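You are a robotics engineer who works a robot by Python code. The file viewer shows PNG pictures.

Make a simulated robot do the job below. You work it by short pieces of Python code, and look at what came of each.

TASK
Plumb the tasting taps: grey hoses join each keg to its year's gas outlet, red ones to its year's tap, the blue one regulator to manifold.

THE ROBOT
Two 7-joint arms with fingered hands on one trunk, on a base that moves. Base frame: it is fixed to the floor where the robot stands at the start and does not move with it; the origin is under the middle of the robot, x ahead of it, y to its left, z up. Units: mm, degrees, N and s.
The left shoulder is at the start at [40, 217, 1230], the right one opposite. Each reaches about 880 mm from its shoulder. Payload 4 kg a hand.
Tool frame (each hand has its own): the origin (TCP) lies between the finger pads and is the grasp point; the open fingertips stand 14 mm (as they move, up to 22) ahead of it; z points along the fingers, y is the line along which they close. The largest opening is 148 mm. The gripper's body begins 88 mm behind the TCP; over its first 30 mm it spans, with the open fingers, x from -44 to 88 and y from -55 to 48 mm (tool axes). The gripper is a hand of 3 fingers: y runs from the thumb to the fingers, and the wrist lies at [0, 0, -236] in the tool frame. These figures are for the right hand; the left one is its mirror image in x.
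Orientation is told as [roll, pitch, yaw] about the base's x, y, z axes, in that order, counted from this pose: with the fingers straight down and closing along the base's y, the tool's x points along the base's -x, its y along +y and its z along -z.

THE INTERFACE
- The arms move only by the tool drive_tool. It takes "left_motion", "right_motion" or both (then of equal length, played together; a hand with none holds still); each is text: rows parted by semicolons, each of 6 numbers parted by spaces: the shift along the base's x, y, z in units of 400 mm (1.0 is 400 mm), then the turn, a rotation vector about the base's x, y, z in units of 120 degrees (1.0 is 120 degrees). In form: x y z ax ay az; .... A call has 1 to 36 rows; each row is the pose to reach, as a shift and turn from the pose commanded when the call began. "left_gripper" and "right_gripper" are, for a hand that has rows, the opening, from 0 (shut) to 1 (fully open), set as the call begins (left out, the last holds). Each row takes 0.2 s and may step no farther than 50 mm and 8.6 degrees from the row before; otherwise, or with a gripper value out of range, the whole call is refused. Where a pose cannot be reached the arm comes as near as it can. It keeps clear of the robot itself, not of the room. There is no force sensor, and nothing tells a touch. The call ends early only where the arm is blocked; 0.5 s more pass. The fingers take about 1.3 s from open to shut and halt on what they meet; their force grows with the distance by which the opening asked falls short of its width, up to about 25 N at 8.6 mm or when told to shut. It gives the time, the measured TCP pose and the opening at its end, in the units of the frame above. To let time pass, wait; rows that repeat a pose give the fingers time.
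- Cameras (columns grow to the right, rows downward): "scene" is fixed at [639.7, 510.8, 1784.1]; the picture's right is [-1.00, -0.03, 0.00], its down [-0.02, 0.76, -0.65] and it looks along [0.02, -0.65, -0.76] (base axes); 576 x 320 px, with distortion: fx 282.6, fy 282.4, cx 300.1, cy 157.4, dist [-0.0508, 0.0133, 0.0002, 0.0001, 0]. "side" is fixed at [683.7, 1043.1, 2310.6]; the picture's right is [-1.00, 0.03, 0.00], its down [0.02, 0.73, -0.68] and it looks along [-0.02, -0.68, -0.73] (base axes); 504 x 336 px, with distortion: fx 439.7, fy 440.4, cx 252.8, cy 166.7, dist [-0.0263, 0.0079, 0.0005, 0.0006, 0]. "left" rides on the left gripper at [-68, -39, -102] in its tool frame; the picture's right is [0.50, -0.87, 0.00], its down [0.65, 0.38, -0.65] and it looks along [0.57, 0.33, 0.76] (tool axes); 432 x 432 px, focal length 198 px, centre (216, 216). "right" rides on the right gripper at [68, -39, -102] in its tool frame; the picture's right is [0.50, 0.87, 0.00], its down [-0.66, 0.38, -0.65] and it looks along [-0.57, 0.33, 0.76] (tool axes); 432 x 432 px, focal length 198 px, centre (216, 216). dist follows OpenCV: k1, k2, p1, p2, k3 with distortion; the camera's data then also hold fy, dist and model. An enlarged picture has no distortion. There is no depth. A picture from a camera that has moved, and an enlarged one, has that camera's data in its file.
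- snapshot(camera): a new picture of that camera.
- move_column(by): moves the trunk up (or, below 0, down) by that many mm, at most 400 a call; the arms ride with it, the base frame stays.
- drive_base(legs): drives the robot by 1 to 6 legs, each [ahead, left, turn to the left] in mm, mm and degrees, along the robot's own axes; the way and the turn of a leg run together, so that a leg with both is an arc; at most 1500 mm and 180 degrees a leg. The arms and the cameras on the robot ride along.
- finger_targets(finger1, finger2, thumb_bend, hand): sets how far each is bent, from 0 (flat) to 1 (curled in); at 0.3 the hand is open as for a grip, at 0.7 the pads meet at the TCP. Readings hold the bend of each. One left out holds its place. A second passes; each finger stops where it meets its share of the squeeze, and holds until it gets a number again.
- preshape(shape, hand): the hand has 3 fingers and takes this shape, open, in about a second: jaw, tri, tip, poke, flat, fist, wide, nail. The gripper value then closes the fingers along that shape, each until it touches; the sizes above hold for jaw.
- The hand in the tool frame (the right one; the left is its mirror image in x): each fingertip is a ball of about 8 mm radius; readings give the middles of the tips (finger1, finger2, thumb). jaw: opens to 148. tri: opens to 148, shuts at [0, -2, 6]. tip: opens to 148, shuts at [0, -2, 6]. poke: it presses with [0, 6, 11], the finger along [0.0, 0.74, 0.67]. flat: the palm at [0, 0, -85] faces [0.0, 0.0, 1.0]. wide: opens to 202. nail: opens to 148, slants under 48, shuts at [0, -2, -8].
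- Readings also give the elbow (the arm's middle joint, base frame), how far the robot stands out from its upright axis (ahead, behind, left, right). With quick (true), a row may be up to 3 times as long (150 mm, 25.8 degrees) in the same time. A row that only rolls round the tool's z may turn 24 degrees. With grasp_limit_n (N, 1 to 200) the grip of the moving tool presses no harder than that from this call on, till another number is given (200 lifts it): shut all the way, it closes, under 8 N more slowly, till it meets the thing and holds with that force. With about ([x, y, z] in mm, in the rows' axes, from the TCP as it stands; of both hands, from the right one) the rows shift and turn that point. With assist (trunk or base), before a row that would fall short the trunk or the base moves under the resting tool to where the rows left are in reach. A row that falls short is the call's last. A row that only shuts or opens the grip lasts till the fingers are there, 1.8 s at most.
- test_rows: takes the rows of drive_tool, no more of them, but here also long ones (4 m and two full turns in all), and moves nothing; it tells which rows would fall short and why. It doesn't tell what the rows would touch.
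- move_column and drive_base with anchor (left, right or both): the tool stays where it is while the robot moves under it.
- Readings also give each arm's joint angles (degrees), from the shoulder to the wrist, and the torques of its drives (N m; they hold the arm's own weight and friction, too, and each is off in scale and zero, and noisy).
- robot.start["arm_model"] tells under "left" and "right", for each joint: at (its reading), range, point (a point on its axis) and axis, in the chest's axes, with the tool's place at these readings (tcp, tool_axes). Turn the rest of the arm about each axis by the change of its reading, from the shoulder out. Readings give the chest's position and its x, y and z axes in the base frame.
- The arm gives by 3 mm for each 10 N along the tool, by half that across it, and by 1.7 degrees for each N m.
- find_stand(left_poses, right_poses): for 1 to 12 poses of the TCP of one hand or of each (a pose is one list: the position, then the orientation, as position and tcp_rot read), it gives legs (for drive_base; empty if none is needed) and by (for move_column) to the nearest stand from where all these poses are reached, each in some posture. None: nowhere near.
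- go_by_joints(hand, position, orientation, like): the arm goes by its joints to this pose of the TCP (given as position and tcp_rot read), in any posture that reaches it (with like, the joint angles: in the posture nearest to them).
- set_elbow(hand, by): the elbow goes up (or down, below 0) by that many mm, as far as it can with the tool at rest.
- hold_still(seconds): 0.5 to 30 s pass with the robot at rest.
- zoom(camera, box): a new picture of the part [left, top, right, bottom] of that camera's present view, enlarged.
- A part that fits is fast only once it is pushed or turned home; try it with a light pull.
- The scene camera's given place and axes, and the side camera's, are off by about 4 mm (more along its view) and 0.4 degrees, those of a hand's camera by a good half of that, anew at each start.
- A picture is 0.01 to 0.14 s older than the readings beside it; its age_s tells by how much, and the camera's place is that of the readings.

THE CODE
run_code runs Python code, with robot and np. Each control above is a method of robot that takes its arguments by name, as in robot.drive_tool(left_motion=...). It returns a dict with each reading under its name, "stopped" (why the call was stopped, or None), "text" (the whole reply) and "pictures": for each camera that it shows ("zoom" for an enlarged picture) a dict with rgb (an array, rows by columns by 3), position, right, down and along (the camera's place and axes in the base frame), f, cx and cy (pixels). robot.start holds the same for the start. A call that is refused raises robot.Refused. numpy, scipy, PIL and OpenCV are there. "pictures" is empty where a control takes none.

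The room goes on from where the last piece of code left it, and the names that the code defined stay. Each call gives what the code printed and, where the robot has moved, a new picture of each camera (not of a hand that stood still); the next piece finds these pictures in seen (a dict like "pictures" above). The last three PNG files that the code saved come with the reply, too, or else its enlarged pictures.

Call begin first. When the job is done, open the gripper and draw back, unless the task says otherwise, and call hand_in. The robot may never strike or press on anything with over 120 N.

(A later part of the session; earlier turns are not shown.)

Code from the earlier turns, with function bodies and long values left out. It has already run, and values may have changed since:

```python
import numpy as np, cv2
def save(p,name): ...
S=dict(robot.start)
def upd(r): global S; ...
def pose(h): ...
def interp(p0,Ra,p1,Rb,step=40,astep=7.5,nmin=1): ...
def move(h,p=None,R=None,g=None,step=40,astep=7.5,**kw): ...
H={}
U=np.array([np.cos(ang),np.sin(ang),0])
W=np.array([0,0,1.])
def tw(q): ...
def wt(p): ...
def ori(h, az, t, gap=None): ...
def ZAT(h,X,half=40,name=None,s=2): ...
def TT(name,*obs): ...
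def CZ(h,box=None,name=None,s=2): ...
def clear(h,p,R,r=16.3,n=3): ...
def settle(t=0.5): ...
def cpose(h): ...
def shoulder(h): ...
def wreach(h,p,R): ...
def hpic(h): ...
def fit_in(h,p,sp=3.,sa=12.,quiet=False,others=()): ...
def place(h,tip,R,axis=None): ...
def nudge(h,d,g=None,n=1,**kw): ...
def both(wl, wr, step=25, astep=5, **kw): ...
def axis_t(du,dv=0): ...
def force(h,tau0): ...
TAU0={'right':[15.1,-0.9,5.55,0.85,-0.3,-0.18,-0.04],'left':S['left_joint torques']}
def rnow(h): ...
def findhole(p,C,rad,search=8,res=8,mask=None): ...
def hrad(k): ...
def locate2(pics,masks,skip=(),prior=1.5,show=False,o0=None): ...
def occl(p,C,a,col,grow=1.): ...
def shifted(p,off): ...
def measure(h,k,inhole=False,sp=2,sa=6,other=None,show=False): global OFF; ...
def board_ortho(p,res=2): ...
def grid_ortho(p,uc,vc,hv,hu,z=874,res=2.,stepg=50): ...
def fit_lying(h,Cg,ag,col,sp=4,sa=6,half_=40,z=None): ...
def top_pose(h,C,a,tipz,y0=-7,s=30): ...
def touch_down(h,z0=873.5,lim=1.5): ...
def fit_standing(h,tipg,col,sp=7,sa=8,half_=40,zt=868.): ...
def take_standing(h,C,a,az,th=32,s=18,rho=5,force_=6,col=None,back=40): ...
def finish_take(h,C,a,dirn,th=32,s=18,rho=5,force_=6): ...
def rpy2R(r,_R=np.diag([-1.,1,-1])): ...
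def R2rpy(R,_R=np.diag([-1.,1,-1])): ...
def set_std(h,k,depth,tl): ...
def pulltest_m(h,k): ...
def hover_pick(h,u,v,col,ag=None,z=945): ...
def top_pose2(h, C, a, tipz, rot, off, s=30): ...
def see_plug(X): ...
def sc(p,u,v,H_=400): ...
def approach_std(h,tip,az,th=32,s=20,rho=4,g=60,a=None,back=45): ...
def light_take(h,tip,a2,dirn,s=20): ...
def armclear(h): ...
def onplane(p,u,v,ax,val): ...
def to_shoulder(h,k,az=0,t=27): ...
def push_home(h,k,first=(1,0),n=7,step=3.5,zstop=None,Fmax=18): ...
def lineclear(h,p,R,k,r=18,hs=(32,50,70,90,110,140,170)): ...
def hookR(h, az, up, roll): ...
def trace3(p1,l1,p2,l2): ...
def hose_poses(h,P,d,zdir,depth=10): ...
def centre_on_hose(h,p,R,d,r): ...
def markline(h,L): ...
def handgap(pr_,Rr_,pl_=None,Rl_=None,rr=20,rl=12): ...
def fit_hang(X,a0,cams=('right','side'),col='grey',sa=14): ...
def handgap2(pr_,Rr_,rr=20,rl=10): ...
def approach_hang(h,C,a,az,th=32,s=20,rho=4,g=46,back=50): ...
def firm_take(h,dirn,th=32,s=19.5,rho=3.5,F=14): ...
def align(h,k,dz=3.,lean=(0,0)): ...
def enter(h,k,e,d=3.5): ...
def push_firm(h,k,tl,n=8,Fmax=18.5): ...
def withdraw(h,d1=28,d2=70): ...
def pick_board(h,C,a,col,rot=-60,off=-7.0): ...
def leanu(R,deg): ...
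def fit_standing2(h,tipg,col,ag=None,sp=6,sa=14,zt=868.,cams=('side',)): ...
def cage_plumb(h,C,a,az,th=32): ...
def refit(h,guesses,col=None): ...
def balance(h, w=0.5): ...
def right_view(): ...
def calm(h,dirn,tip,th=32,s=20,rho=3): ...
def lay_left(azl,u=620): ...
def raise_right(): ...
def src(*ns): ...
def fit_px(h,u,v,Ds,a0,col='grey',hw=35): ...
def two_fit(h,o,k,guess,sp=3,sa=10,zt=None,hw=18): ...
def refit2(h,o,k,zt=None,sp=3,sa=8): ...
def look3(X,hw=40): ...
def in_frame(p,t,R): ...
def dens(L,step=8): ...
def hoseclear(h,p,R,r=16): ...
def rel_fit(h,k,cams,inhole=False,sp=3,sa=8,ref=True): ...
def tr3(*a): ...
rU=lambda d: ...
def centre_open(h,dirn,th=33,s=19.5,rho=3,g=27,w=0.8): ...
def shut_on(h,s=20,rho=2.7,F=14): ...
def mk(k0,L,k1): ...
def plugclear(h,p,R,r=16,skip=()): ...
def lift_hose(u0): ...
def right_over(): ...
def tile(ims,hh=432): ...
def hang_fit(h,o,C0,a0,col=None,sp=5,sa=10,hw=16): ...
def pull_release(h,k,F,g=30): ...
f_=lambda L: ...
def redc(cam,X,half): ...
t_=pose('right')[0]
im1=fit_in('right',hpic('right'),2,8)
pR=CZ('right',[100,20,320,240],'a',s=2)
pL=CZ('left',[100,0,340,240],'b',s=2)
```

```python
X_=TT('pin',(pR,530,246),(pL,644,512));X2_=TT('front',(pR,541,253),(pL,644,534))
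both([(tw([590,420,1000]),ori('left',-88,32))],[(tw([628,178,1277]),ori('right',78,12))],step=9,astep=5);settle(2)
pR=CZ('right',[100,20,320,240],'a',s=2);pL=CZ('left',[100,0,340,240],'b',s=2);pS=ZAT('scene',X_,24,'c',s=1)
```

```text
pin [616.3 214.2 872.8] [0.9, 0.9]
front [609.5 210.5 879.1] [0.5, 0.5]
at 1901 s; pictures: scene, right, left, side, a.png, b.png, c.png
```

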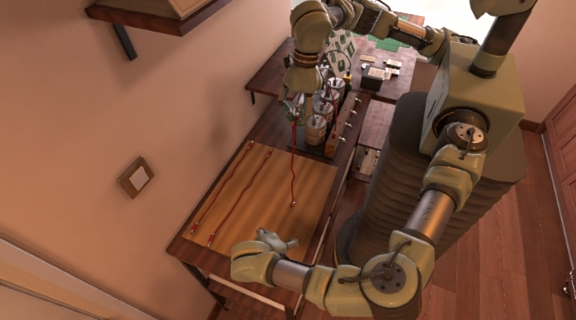

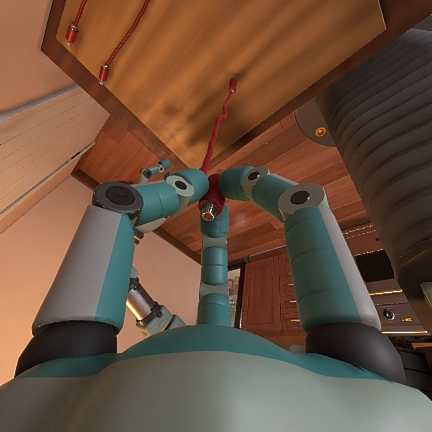

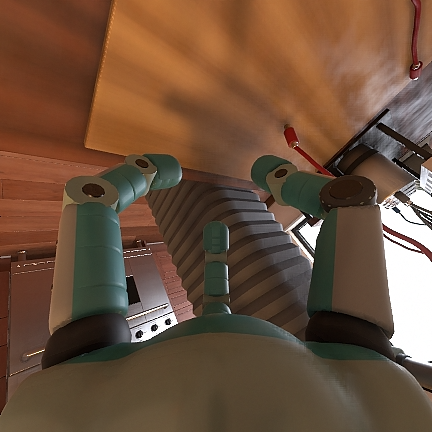

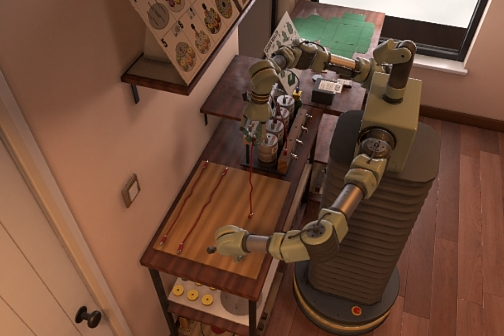

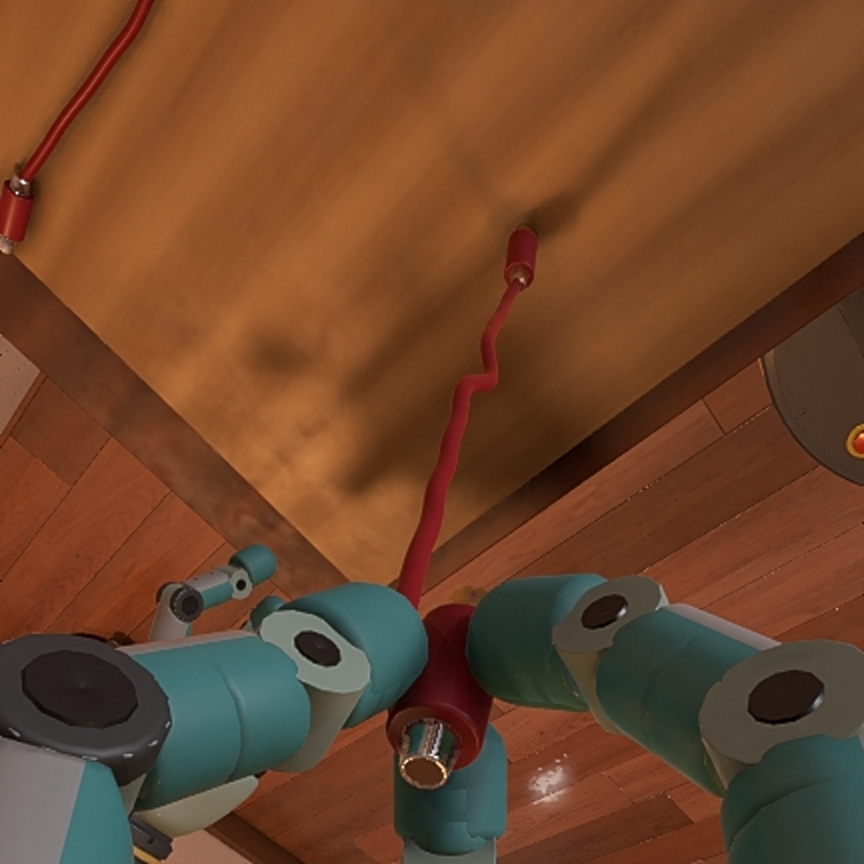

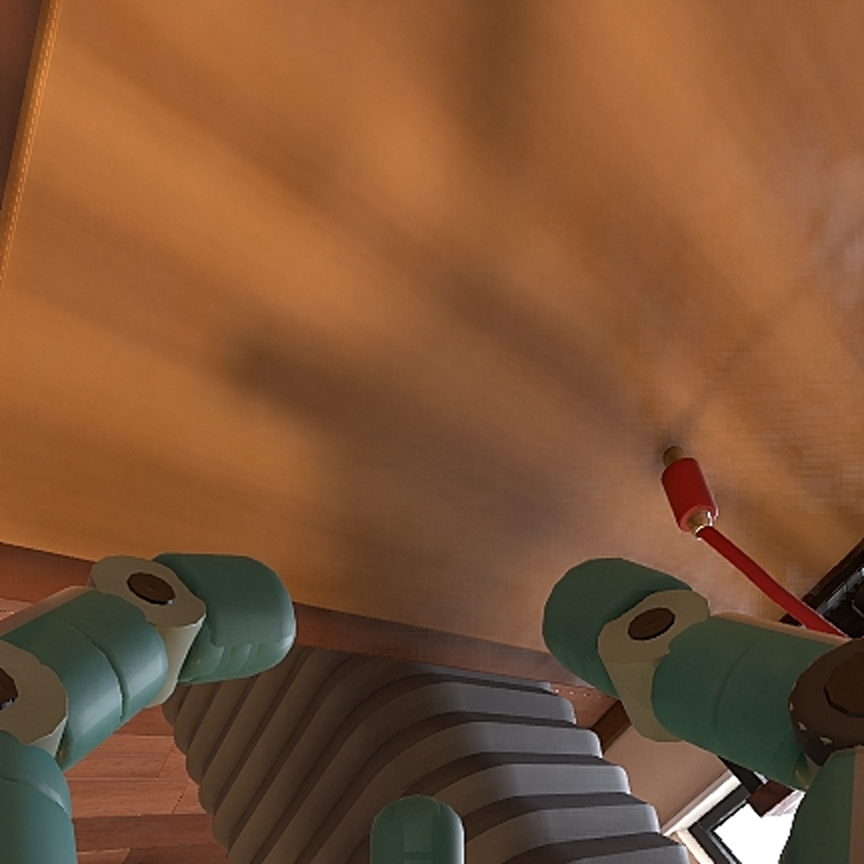

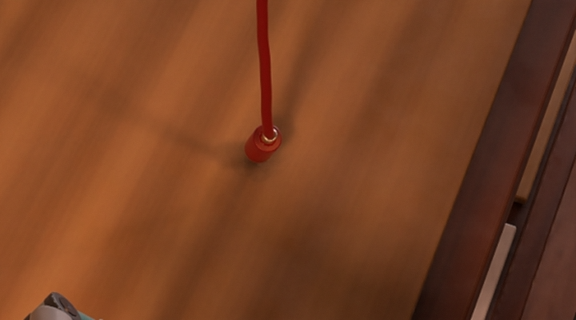

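```python
X_=TT('mid',(pR,521,253),(pL,690,490))
move('right',tw([628,172,1282]),step=3);settle(1.5)
C_,a_=fit_hang(X_,-W,cams=('scene','side','left','right'),col='red',sa=20)
```

```text
mid [631.2 223.3 892.6] [0.4, 0.4]
[638.1 212.9 886.4] [ 0.02 -0.06 -1.  ] (26.3, [5, 9, 33, 1])
at 1904 s; pictures: scene, right, side
```

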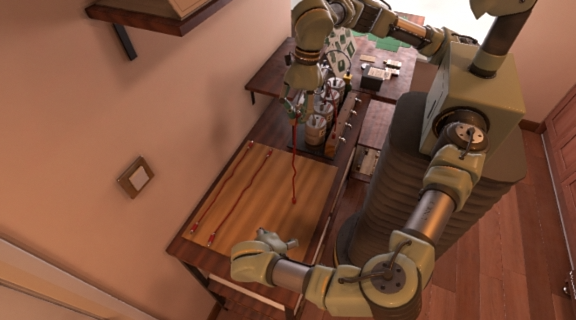

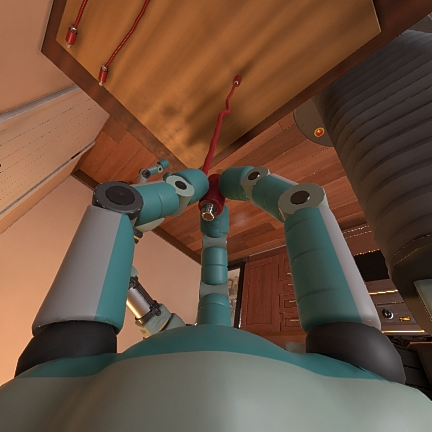

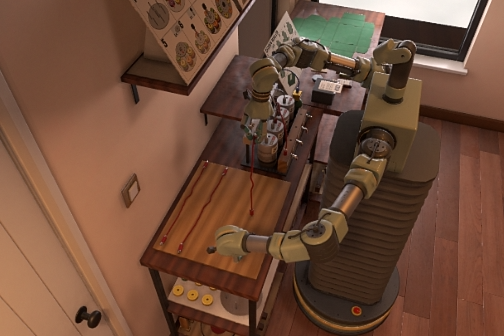

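```python
settle(3)
C_,a_=fit_hang(C_+13*W,-W,cams=('scene','side','left'),col='red',sa=10)
print(S['t'])
```

```text
[629.9 209.3 881.6] [-0.02  0.01 -1.  ] (83.7, [18, 24, 45])
1908.0
at 1908 s; pictures: scene, side, a.png
```

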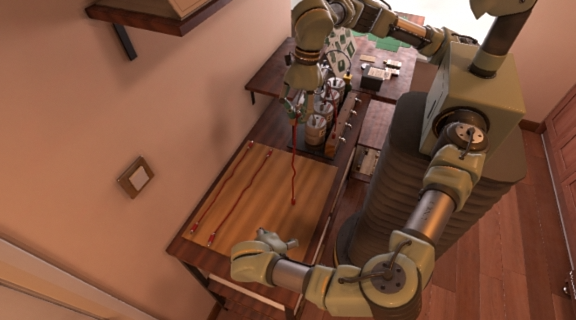

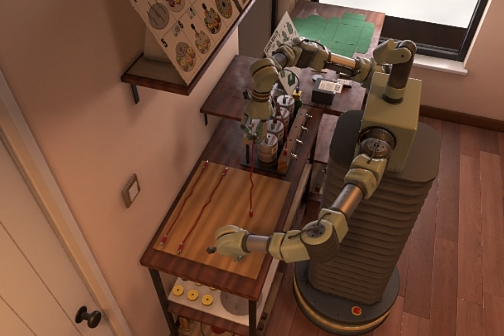

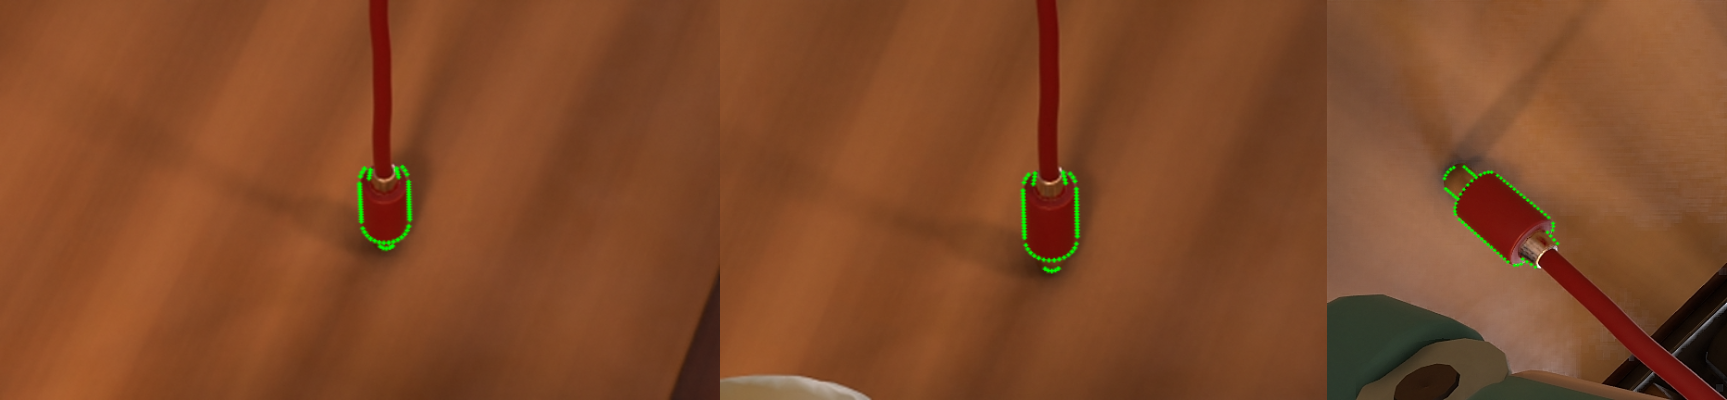

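```python
dirn,im=approach_hang('left',C_,a_,-88,th=33,s=20,rho=3,g=46,back=35)
im2=centre_open('left',dirn,s=20,w=1.0);save(np.hstack([im,im2]),'a')
```

```text
(35.1, [54]) left theta 32.9 side -1.2 s [-1.6 23.2 22.1] d [34.5 28.1 26.6] rho 10.6 lat -1.0 tip [-6.8  2.  33. ]
(32.8, [48]) left theta 35.1 side -2.7 s [ 4.8 23.1 20.8] d [21.  18.1 21. ] rho 5.1 lat 1.0 tip [-11.    5.8  31. ]
at 1916 s; pictures: scene, left, side, a.png
```

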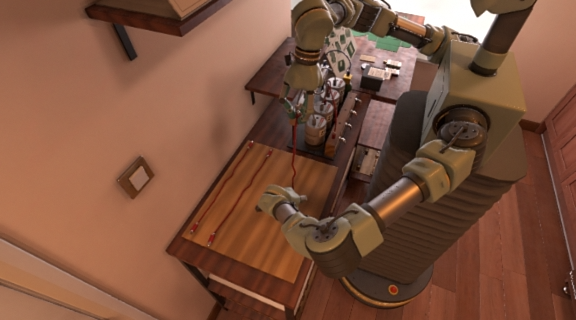

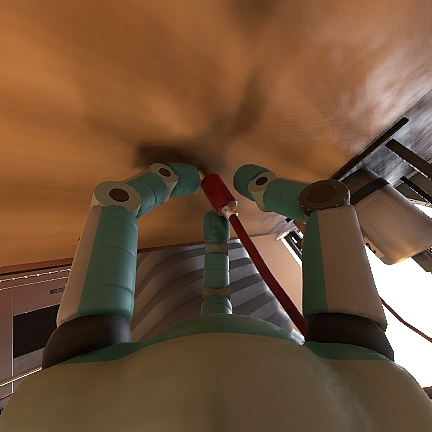

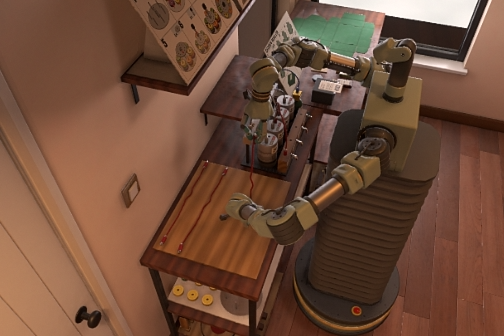

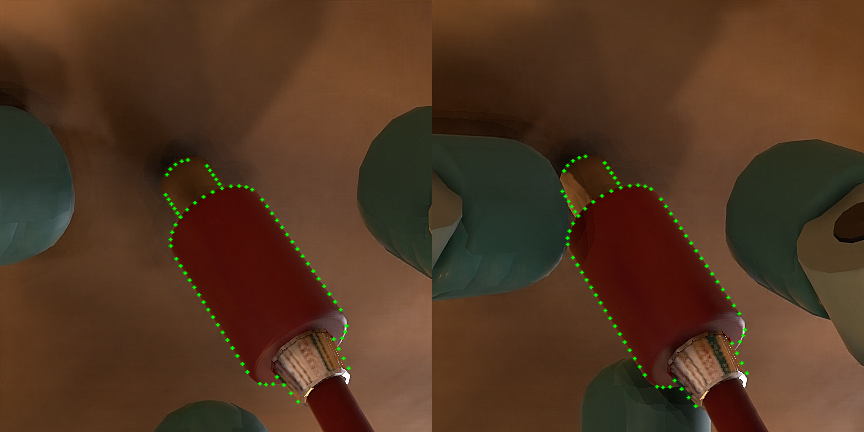

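```python
im=shut_on('left',s=19.8,F=14);save(im,'a')
```

```text
corr [-0.9 -2.  -0.8]
gap 13.2 [[-10.4, 6.0, 6.4], [12.8, 8.4, 6.0], [-0.7, -14.3, 5.5]]
(25.7, [30]) left theta 20.8 side -3.8 s [12.  20.  18.6] d [15.4 11.4 15.3] rho 4.4 lat 2.4 tip [-5.3  3.5 34.3]
gap 13.2 [[-10.1, 5.2, 4.8], [12.0, 8.2, 5.0], [0.1, -14.8, 5.1]]
(25.0, [31]) left theta 19.3 side -4.5 s [13.9 20.6 18.8] d [15.8 10.4 15.7] rho 4.7 lat 2.7 tip [-4.5  2.9 34.5]
at 1919 s; pictures: scene, left, side, a.png
```

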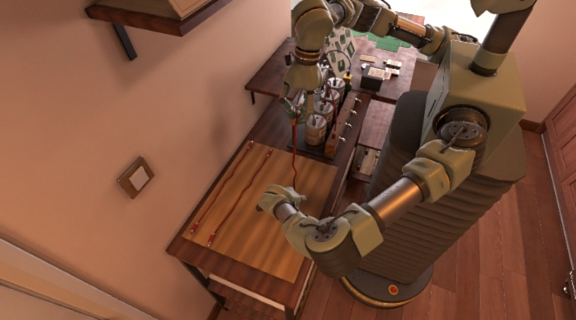

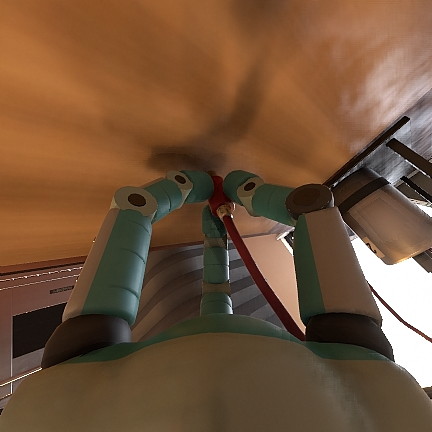

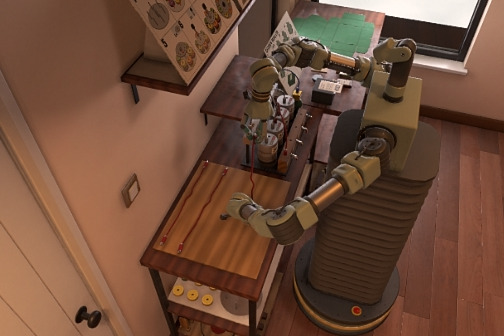

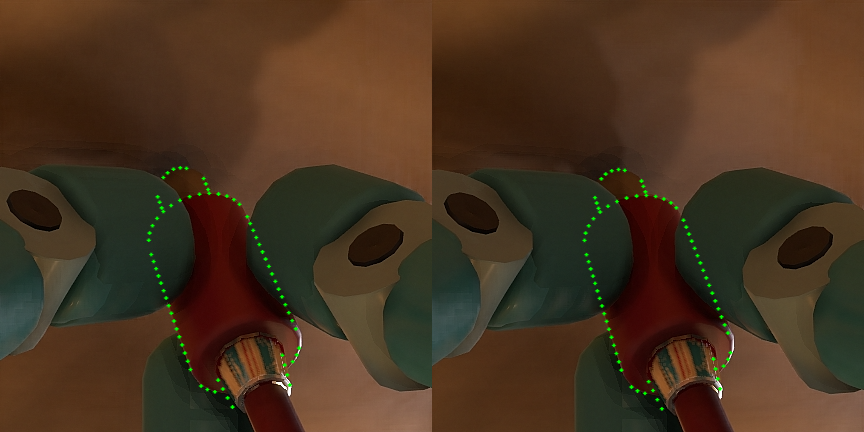

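```python
both([(tw([630,250,960]),ori('left',-88,25)),(tw([630,310,1070]),ori('left',-88,8))],[(tw([628,120,1230]),ori('right',80,12)),(tw([620,50,1040]),ori('right',85,3))],step=18,astep=5);settle(0.5)
X_=(pose('right')[0]+pose('left')[0])/2
ZAT('scene',X_,60,'a',s=2);save(np.hstack([fit_in('right',hpic('right'),2,8),fit_in('left',hpic('left'),2,8)]),'b')
```

```text
(32.6, [21]) right theta 12.0 side 1.5 s [13.9 17.2 17.9] d [14.  11.5 13.8] rho 1.6 lat -1.9 tip [ 3.1  3.1 33.3]
(29.5, [25]) left theta 19.8 side -3.2 s [13.4 20.9 18.8] d [15.7 10.7 15. ] rho 4.8 lat 2.0 tip [-4.5  2.9 34.1]
at 1923 s; pictures: scene, right, left, side, a.png, b.png
```

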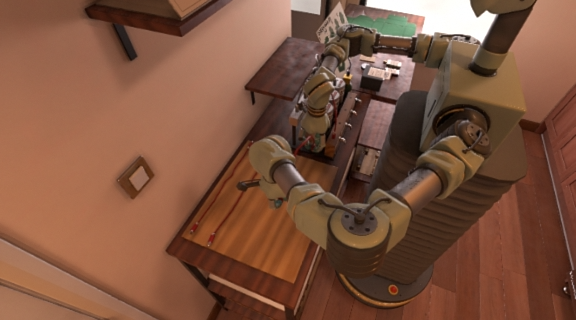

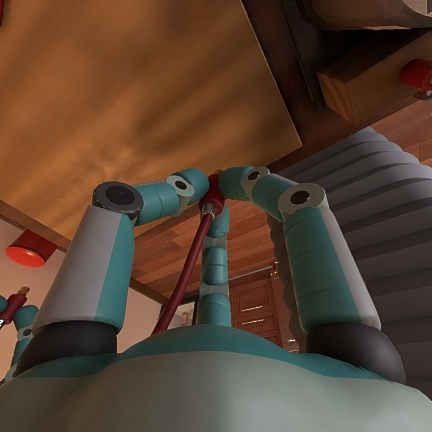

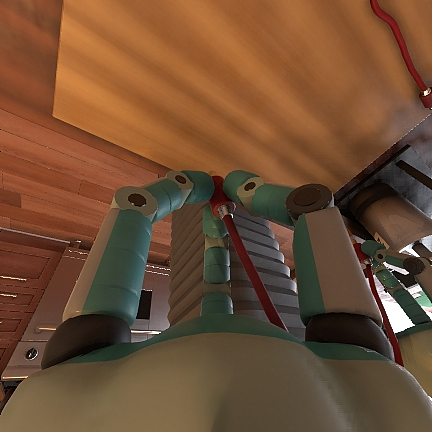

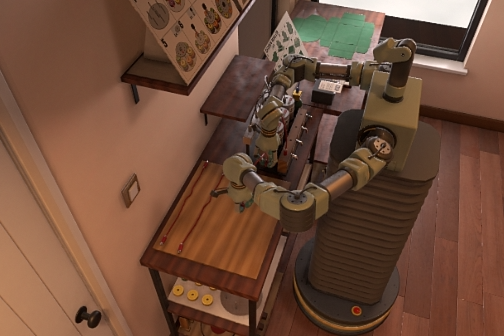

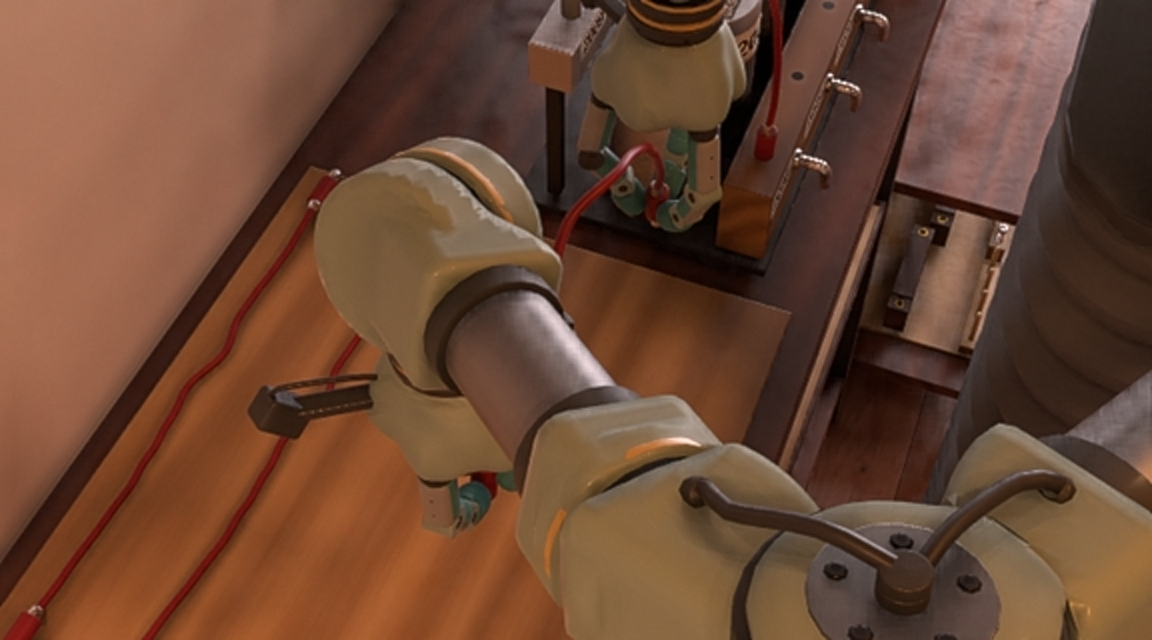

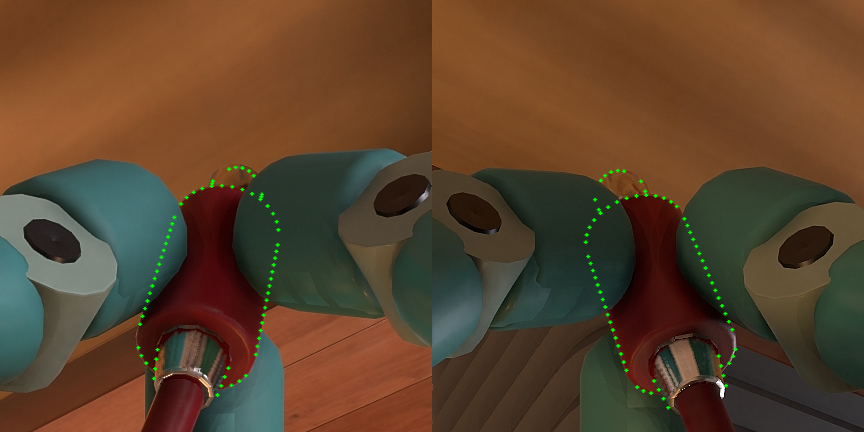

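```python
both([(tw([600,290,1230]),ori('left',-75,15))],[(tw([585,60,1230]),ori('right',75,8))],step=22,astep=5)
r_=upd(robot.drive_base(legs=[[-62,-70,0]]));print(r_['stopped'])
print(wt(pose('left')[0]).round(),wt(pose('right')[0]).round(),wt(shoulder('left')).round(),wt(shoulder('right')).round())
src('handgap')
for az_ in (-60,-45,-35,-25,-15,0,15):
    p_,R_=place('left',H['K2w']-W*12,ori('left',az_,20),axis_t(0));hc=hoseclear('left',p_,R_)
    print(az_,clear('left',p_,R_,n=2),plugclear('left',p_,R_),hc,round(wreach('left',p_,R_)))
```

```text
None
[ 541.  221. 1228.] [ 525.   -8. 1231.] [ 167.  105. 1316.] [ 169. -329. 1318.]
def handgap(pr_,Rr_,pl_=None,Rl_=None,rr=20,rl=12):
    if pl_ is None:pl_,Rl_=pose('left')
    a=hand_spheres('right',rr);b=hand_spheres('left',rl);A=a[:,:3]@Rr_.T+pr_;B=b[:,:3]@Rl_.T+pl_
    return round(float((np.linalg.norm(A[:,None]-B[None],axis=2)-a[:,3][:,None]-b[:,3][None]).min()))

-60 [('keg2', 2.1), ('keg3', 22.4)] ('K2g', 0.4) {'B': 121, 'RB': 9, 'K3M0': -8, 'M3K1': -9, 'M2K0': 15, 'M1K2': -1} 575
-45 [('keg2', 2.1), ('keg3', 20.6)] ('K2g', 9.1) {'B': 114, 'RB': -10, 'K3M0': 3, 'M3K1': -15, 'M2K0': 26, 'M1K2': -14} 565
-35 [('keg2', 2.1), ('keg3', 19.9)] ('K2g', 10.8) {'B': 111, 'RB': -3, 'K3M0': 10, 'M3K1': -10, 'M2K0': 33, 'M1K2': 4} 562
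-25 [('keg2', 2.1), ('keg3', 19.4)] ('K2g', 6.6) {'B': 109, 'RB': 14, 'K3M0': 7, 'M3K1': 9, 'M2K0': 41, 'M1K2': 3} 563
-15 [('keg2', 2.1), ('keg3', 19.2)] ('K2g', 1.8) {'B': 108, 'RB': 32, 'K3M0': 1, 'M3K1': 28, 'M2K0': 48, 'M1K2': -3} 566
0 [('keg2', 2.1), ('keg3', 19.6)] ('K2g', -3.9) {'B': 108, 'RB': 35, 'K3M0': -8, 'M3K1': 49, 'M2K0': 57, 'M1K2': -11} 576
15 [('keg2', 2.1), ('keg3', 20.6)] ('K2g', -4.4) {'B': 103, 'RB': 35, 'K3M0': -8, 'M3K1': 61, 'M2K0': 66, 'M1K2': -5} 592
at 1928 s; pictures: scene, right, left, side
```

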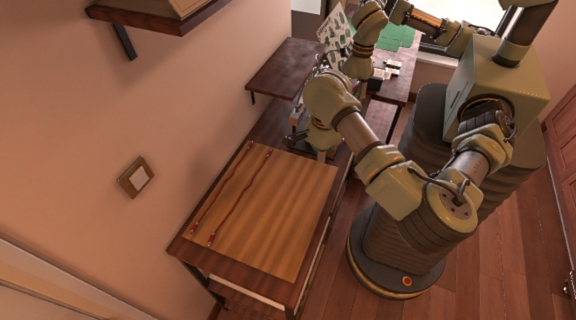

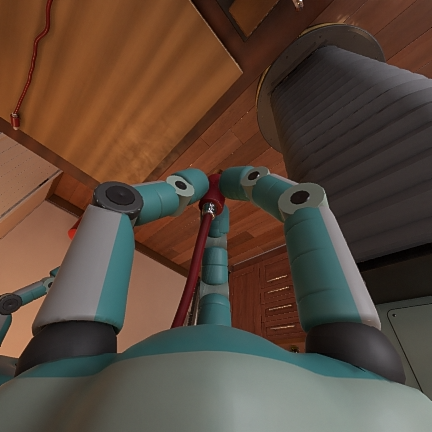

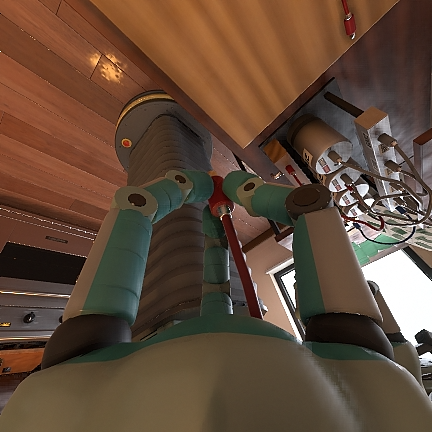

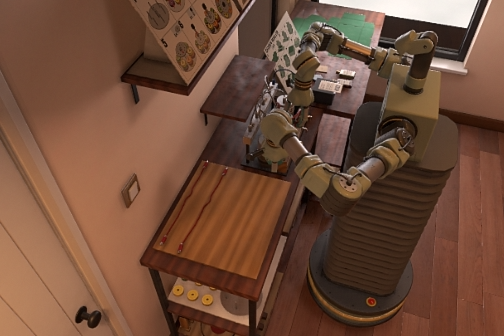

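```python
def both_paths(wl,wr,step=25,astep=5):
    pl,pr_=[],[];sl,sr=pose('left'),pose('right')
    for a,b in zip(wl,wr):
        a=(sl[0] if a[0] is None else np.array(a[0],float),sl[1] if a[1] is None else a[1]);b=(sr[0] if b[0] is None else np.array(b[0],float),sr[1] if b[1] is None else b[1])
        n=max(len(interp(*sl,*a,step,astep)),len(interp(*sr,*b,step,astep)))
        pl+=interp(*sl,*a,1e9,1e9,n);pr_+=interp(*sr,*b,1e9,1e9,n);sl,sr=a,b
    return pl,pr_
def audit(wl,wr):
    pl,pr_=both_paths(wl,wr)
    for h,pp in (('left',pl),('right',pr_)):
        hc=[hoseclear(h,p,R) for p,R in pp];cl=[clear(h,p,R,n=1)[0] for p,R in pp];wr_=[wreach(h,p,R) for p,R in pp]
        print(h,'hose',{k:min(x[k] for x in hc) for k in hc[0]},'env',min(cl,key=lambda x:x[1]),'plug',min((plugclear(h,p,R) for p,R in pp),key=lambda x:x[1]),'reach',round(min(wr_)),round(max(wr_)))
    print('gap',min(handgap(b[0],b[1],a[0],a[1]) for a,b in zip(pl,pr_)),'dist',round(min(np.linalg.norm(a[0]-b[0]) for a,b in zip(pl,pr_))),round(max(np.linalg.norm(a[0]-b[0]) for a,b in zip(pl,pr_))))
p_,R_=place('left',H['K2w']+W*14,ori('left',-28,20),axis_t(0))
WL=[(tw([535,-20,1225]),ori('left',-60,17)),(tw([530,-230,1190]),ori('left',-40,18)),(p_-85*U+W*12,R_),(p_,R_)]
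WR=[(tw([525,-245,1200]),ori('right',65,12)),(tw([515,-450,1150]),ori('right',55,13)),(tw([505,-510,1100]),ori('right',50,14)),(tw([520,-500,1090]),ori('right',48,14))]
audit(WL,WR)
```

```text
left hose {'B': 106, 'RB': 5, 'K3M0': 7, 'M3K1': 11, 'M2K0': 35, 'M1K2': 5} env ('keg2', 28.1) plug ('K2g', 15.9) reach 365 560
right hose {'B': 77, 'RB': 81, 'K3M0': 128, 'M3K1': 124, 'M2K0': 149, 'M1K2': 135} env ('reg', 102.2) plug ('R', 92.5) reach 343 459
gap 124 dist 215 239
at 1928 s; pictures: none, as the robot has not moved
```

```python
both(WL,WR,step=22,astep=5);settle(0.5)
TAU0['left']=S['left_joint torques']
e,tl,im=measure('left','K2w',other='right');save(im,'a')
```

```text
t 1937 (21.9, [22, 0]) tip-hole [-2.9 -5.1 13.7] tilt [ 1.9 -0.4] off [ 0.2 -0.  -0.2] 2 False tcp [ 652.6 -310.3 1058.3] F [0. 0. 0.]
left theta 17.8 side -3.5 s [13.2 21.8 19.5] d [16.4  9.8 15.8] rho 5.1 lat 2.9 tip [-3.3  3.  35.4]
at 1937 s; pictures: scene, right, left, side, a.png
```

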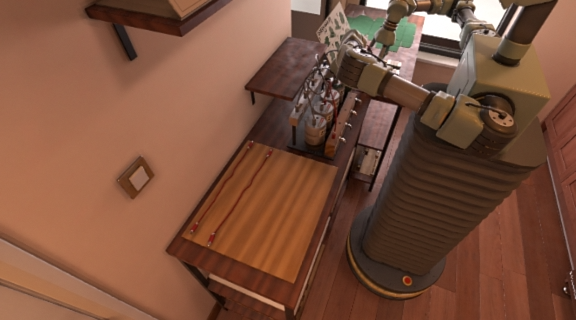

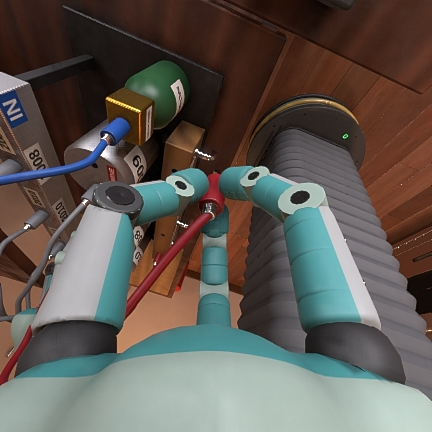

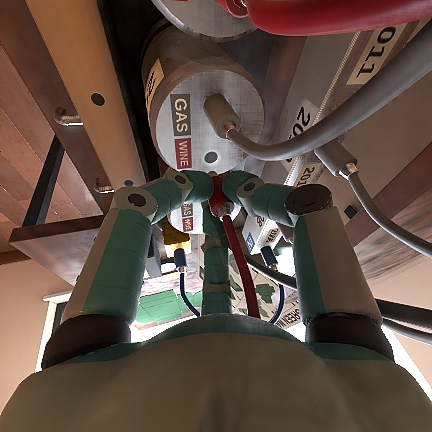

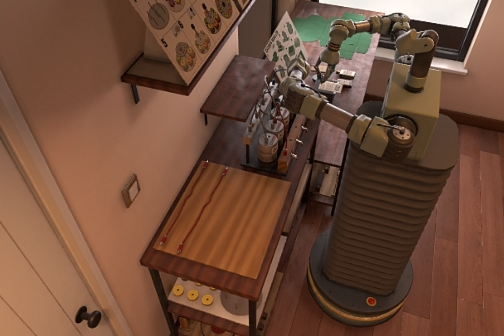

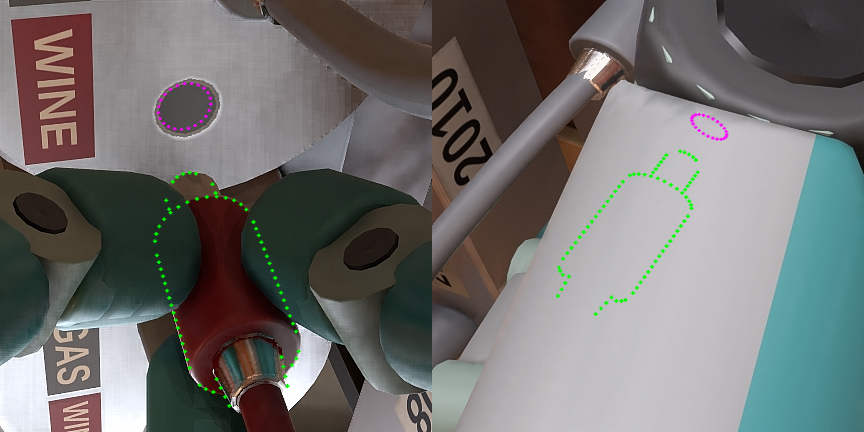

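```python
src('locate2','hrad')
e,tl,im=measure('left','K2w',show=True);save(im,'a')
```

```text
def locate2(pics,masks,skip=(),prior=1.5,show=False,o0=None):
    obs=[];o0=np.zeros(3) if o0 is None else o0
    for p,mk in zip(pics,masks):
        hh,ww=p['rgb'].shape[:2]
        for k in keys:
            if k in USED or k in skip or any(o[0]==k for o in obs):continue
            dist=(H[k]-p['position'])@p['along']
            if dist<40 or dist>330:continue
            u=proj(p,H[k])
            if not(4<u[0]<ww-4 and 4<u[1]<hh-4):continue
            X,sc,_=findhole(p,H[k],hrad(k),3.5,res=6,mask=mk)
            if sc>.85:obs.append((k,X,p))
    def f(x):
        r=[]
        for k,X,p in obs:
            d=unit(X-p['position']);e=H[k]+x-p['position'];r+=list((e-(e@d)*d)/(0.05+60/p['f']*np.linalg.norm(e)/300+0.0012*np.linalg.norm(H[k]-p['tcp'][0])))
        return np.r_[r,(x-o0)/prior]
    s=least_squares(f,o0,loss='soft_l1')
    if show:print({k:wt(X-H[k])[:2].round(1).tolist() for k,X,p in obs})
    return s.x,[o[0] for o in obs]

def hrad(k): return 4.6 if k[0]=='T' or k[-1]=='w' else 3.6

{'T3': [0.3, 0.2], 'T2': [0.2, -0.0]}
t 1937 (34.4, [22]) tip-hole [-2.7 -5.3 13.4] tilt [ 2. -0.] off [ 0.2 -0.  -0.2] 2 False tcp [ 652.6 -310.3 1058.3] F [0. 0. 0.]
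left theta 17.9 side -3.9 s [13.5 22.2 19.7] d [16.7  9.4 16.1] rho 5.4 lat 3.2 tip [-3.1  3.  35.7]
at 1937 s; pictures: a.png
```

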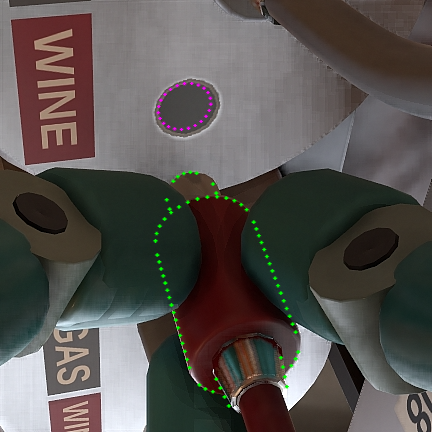

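```python
e,tl,im=align('left','K2w');save(im,'a')
```

```text
t 1939 (34.2, [17]) tip-hole [1.3 0.9 3.1] tilt [ 0.2 -0.6] off [-0.4 -0.2  0.2] 1 False tcp [ 657.8 -304.7 1047.4] F [-0.2  0.1  0.2]
left theta 17.3 side -3.6 s [12.9 21.4 19.1] d [16.1 10.2 15.5] rho 4.9 lat 2.5 tip [-3.3  2.6 35. ]
at 1939 s; pictures: scene, left, side, a.png
```

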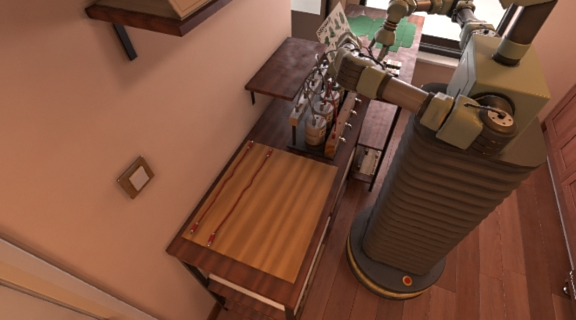

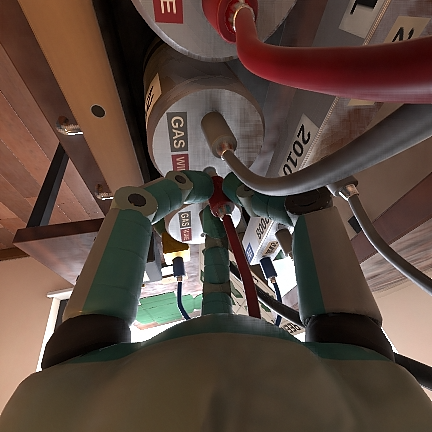

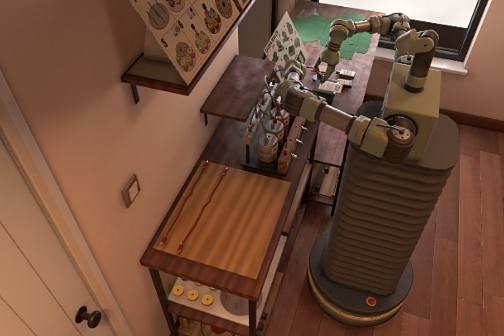

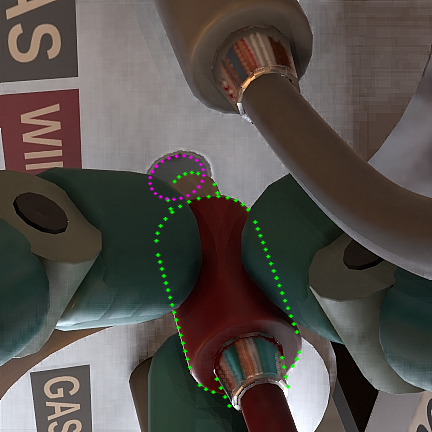

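```python
e,tl,im=enter('left','K2w',np.array([0.8,0.85,3.1]),d=4);save(im,'a')
```

```text
t 1941 (29.5, [17]) tip-hole [-0.1 -0.  -3.4] tilt [-2.2 -0.3] off [-0.   0.3 -0.1] 1 False tcp [ 657.4 -305.2 1041.4] F [ 0.2 -0.1  0.4]
left theta 19.7 side -2.7 s [12.8 21.8 19.9] d [16.5  9.8 15.7] rho 5.4 lat 2.8 tip [-3.7  3.7 35.2]
at 1941 s; pictures: scene, left, side, a.png
```

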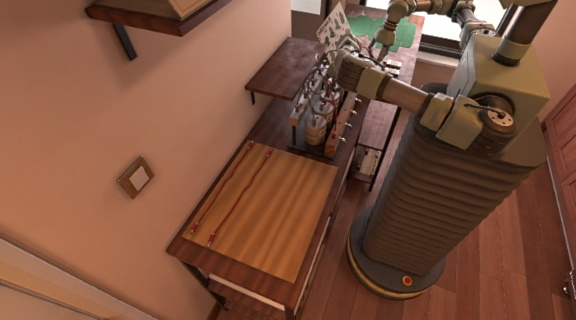

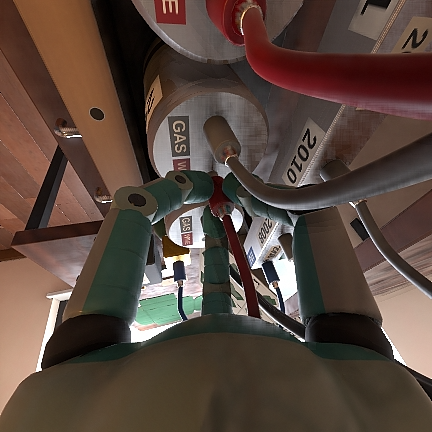

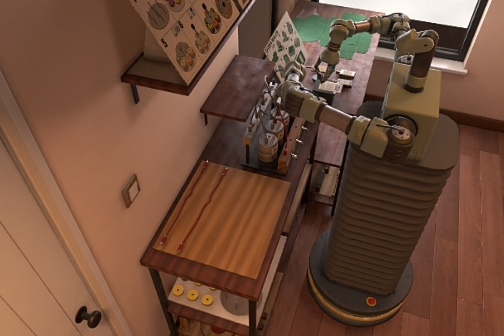

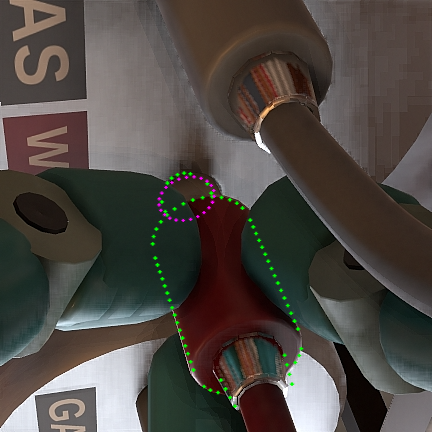

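```python
nudge('left',tw([-0.4,0,-2.5]));e,tl,im=measure('left','K2w',True,sp=2,sa=5);save(im,'a')
```

```text
t 1941 (28.0, [15]) tip-hole [ 0.  -0.1 -4.3] tilt [ 0.8 -1.9] off [ 0.1  0.5 -0.3] 1 False tcp [ 656.5 -305.7 1038.7] F [ 0.4 -2.1  2.4]
left theta 16.4 side -2.7 s [11.8 19.8 17.6] d [15.7 10.8 13.5] rho 4.4 lat 2.0 tip [-2.9  2.5 33.6]
at 1941 s; pictures: scene, side, a.png
```

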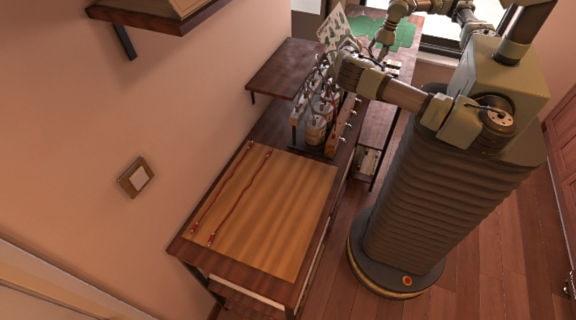

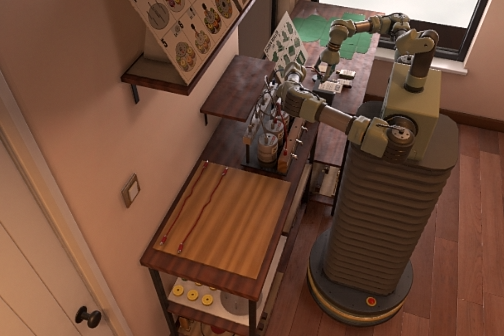

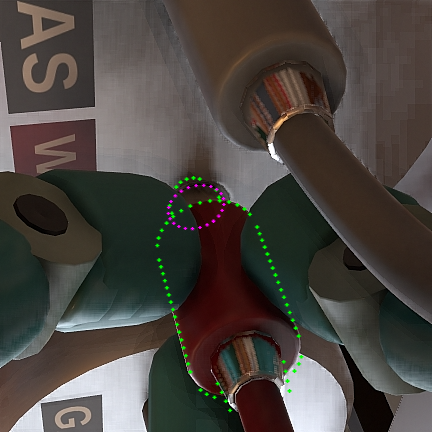

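```python
e,F_,im=push_firm('left','K2w',tl,n=6);save(im,'a')
```

```text
gap 13.7 [[-9.3, 4.8, 5.0], [12.7, 7.3, 4.3], [-0.5, -12.8, 5.0]]
t 1944 (28.1, [15]) tip-hole [ 0.2 -0.4 -7.2] tilt [ 1.8 -2.9] off [ 1.6  0.6 -0.5] 1 False tcp [ 656.6 -306.  1035.8] F [-0.5 -1.6  7.8]
left theta 15.2 side -2.3 s [13.8 19.7 17.7] d [14.  11.3 13.2] rho 3.6 lat 1.7 tip [-3.1  2.4 33.6]
t 1945 (27.7, [14]) tip-hole [ 0.2 -0.2 -6.6] tilt [ 1.2 -1.5] off [ 1.4  0.9 -0.7] 1 False tcp [ 656.8 -306.1 1034.6] F [ 0.2 -1.5 12.4]
left theta 16.6 side -3.2 s [11.6 18.1 18. ] d [14.3 10.8 13.6] rho 4.0 lat 2.0 tip [-2.9  2.3 31.8]
t 1946 (27.6, [11]) tip-hole [ 0.1 -0.4 -7.5] tilt [ 1.1 -2.9] off [ 0.1 -0.7  0.3] 1 False tcp [ 657.  -306.3 1033.3] F [-0.3 -0.1 18. ]
left theta 16.2 side -2.0 s [13.1 17.6 17.9] d [13.4 11.4 13.3] rho 3.5 lat 1.7 tip [-3.   2.6 31.4]
t 1946 (26.5, [12]) tip-hole [ 0.1 -0.3 -8.7] tilt [ 0.2 -1.7] off [-0.3  0.2  0. ] 1 False tcp [ 657.1 -306.5 1031. ] F [-1.2 -0.1 22.1]
left theta 17.5 side -2.6 s [11.6 16.9 16.7] d [13.7 11.4 13.3] rho 3.8 lat 1.7 tip [-3.   2.4 30.2]
at 1946 s; pictures: scene, left, side, a.png
```

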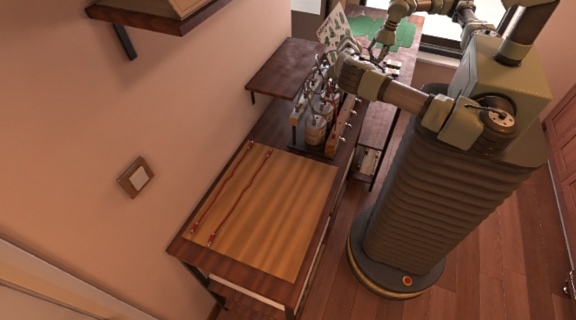

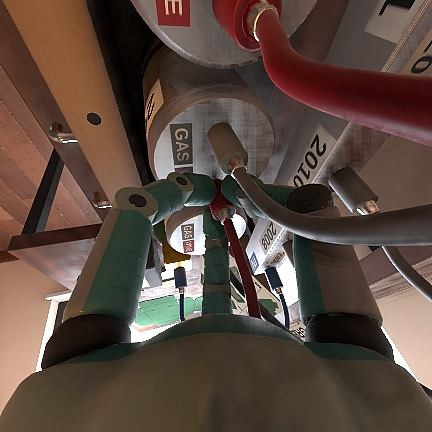

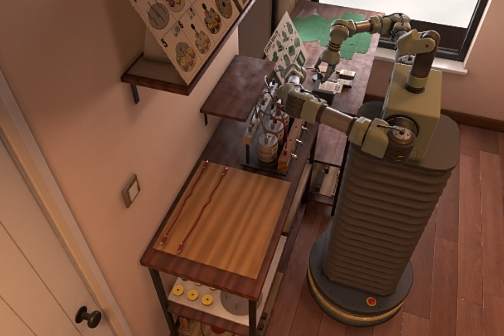

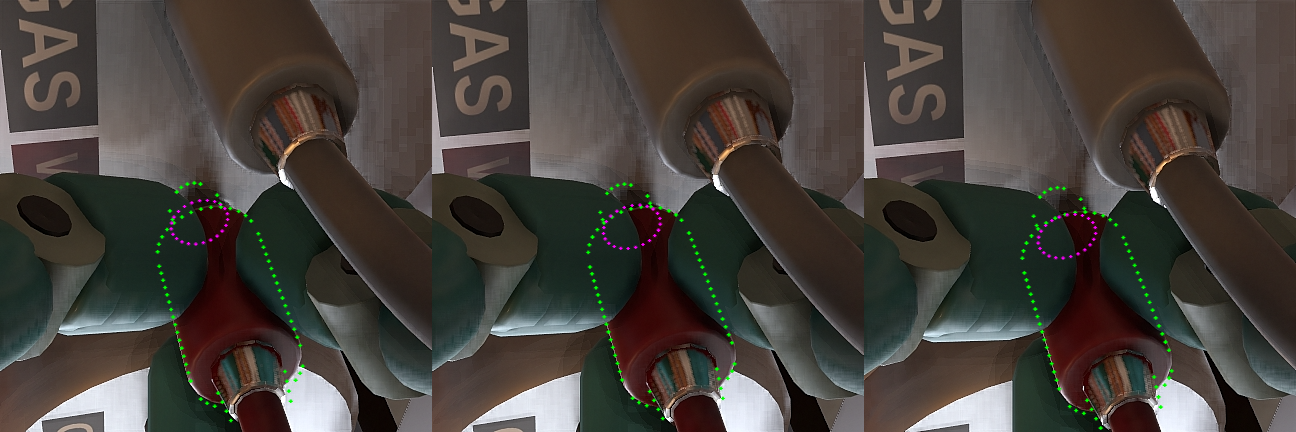

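```python
nudge('left',[0,0,F_*0.5],n=2);print('unloaded',force('left',TAU0['left']),wt(cpose('left')[0]).round(1))
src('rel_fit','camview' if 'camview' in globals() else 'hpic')
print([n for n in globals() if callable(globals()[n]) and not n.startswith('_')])
```

```text
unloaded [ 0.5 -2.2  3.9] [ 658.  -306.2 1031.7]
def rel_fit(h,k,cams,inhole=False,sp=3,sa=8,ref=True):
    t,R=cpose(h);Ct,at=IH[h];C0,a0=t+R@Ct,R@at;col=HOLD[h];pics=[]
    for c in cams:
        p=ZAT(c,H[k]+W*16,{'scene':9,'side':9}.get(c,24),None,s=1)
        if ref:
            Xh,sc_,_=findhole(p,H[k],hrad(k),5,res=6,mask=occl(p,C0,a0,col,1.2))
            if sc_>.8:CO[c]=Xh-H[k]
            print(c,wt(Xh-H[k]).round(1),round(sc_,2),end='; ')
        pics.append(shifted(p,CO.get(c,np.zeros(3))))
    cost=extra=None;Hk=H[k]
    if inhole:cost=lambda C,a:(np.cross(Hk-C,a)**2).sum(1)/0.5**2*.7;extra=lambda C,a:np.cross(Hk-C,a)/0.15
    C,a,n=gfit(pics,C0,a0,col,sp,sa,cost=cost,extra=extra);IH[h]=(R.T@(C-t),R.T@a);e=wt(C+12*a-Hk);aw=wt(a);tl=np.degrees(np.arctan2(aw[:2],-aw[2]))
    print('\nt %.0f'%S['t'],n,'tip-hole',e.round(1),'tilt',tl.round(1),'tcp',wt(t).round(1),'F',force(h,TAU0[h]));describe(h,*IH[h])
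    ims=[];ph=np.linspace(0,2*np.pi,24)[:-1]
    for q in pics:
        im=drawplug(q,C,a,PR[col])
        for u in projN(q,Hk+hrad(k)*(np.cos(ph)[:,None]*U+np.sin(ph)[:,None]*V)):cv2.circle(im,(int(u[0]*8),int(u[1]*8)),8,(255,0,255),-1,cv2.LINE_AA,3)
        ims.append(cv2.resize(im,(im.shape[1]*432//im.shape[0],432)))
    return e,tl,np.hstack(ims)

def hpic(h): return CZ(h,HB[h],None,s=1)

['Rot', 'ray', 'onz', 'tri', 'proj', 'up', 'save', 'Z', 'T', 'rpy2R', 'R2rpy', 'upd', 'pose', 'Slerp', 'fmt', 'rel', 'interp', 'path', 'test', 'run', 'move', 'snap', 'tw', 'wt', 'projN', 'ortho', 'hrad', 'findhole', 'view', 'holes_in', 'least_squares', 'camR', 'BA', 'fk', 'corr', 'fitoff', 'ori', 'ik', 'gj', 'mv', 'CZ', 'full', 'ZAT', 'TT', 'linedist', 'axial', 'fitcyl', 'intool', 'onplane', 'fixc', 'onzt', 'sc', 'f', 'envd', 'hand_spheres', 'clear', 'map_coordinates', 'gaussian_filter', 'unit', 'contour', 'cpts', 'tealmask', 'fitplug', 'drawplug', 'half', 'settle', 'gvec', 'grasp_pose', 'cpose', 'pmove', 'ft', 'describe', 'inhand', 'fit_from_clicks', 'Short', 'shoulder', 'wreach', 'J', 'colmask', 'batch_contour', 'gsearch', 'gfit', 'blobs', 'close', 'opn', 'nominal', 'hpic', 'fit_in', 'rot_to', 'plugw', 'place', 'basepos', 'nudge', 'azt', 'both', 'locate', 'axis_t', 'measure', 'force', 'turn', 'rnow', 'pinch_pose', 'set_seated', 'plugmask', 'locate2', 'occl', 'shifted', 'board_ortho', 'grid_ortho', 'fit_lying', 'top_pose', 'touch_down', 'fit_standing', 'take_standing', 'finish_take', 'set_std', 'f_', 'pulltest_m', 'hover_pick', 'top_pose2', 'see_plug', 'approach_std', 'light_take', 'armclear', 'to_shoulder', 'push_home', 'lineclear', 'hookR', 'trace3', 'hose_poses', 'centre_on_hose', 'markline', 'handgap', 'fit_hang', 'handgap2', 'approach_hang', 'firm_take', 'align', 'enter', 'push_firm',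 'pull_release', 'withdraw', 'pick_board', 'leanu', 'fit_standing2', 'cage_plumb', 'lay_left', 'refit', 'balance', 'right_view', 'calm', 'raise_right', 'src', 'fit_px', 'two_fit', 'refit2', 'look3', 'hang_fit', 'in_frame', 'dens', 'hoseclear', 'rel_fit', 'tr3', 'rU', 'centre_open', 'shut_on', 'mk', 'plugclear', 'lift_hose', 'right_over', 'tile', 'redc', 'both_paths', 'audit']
at 1947 s; pictures: scene, side
```

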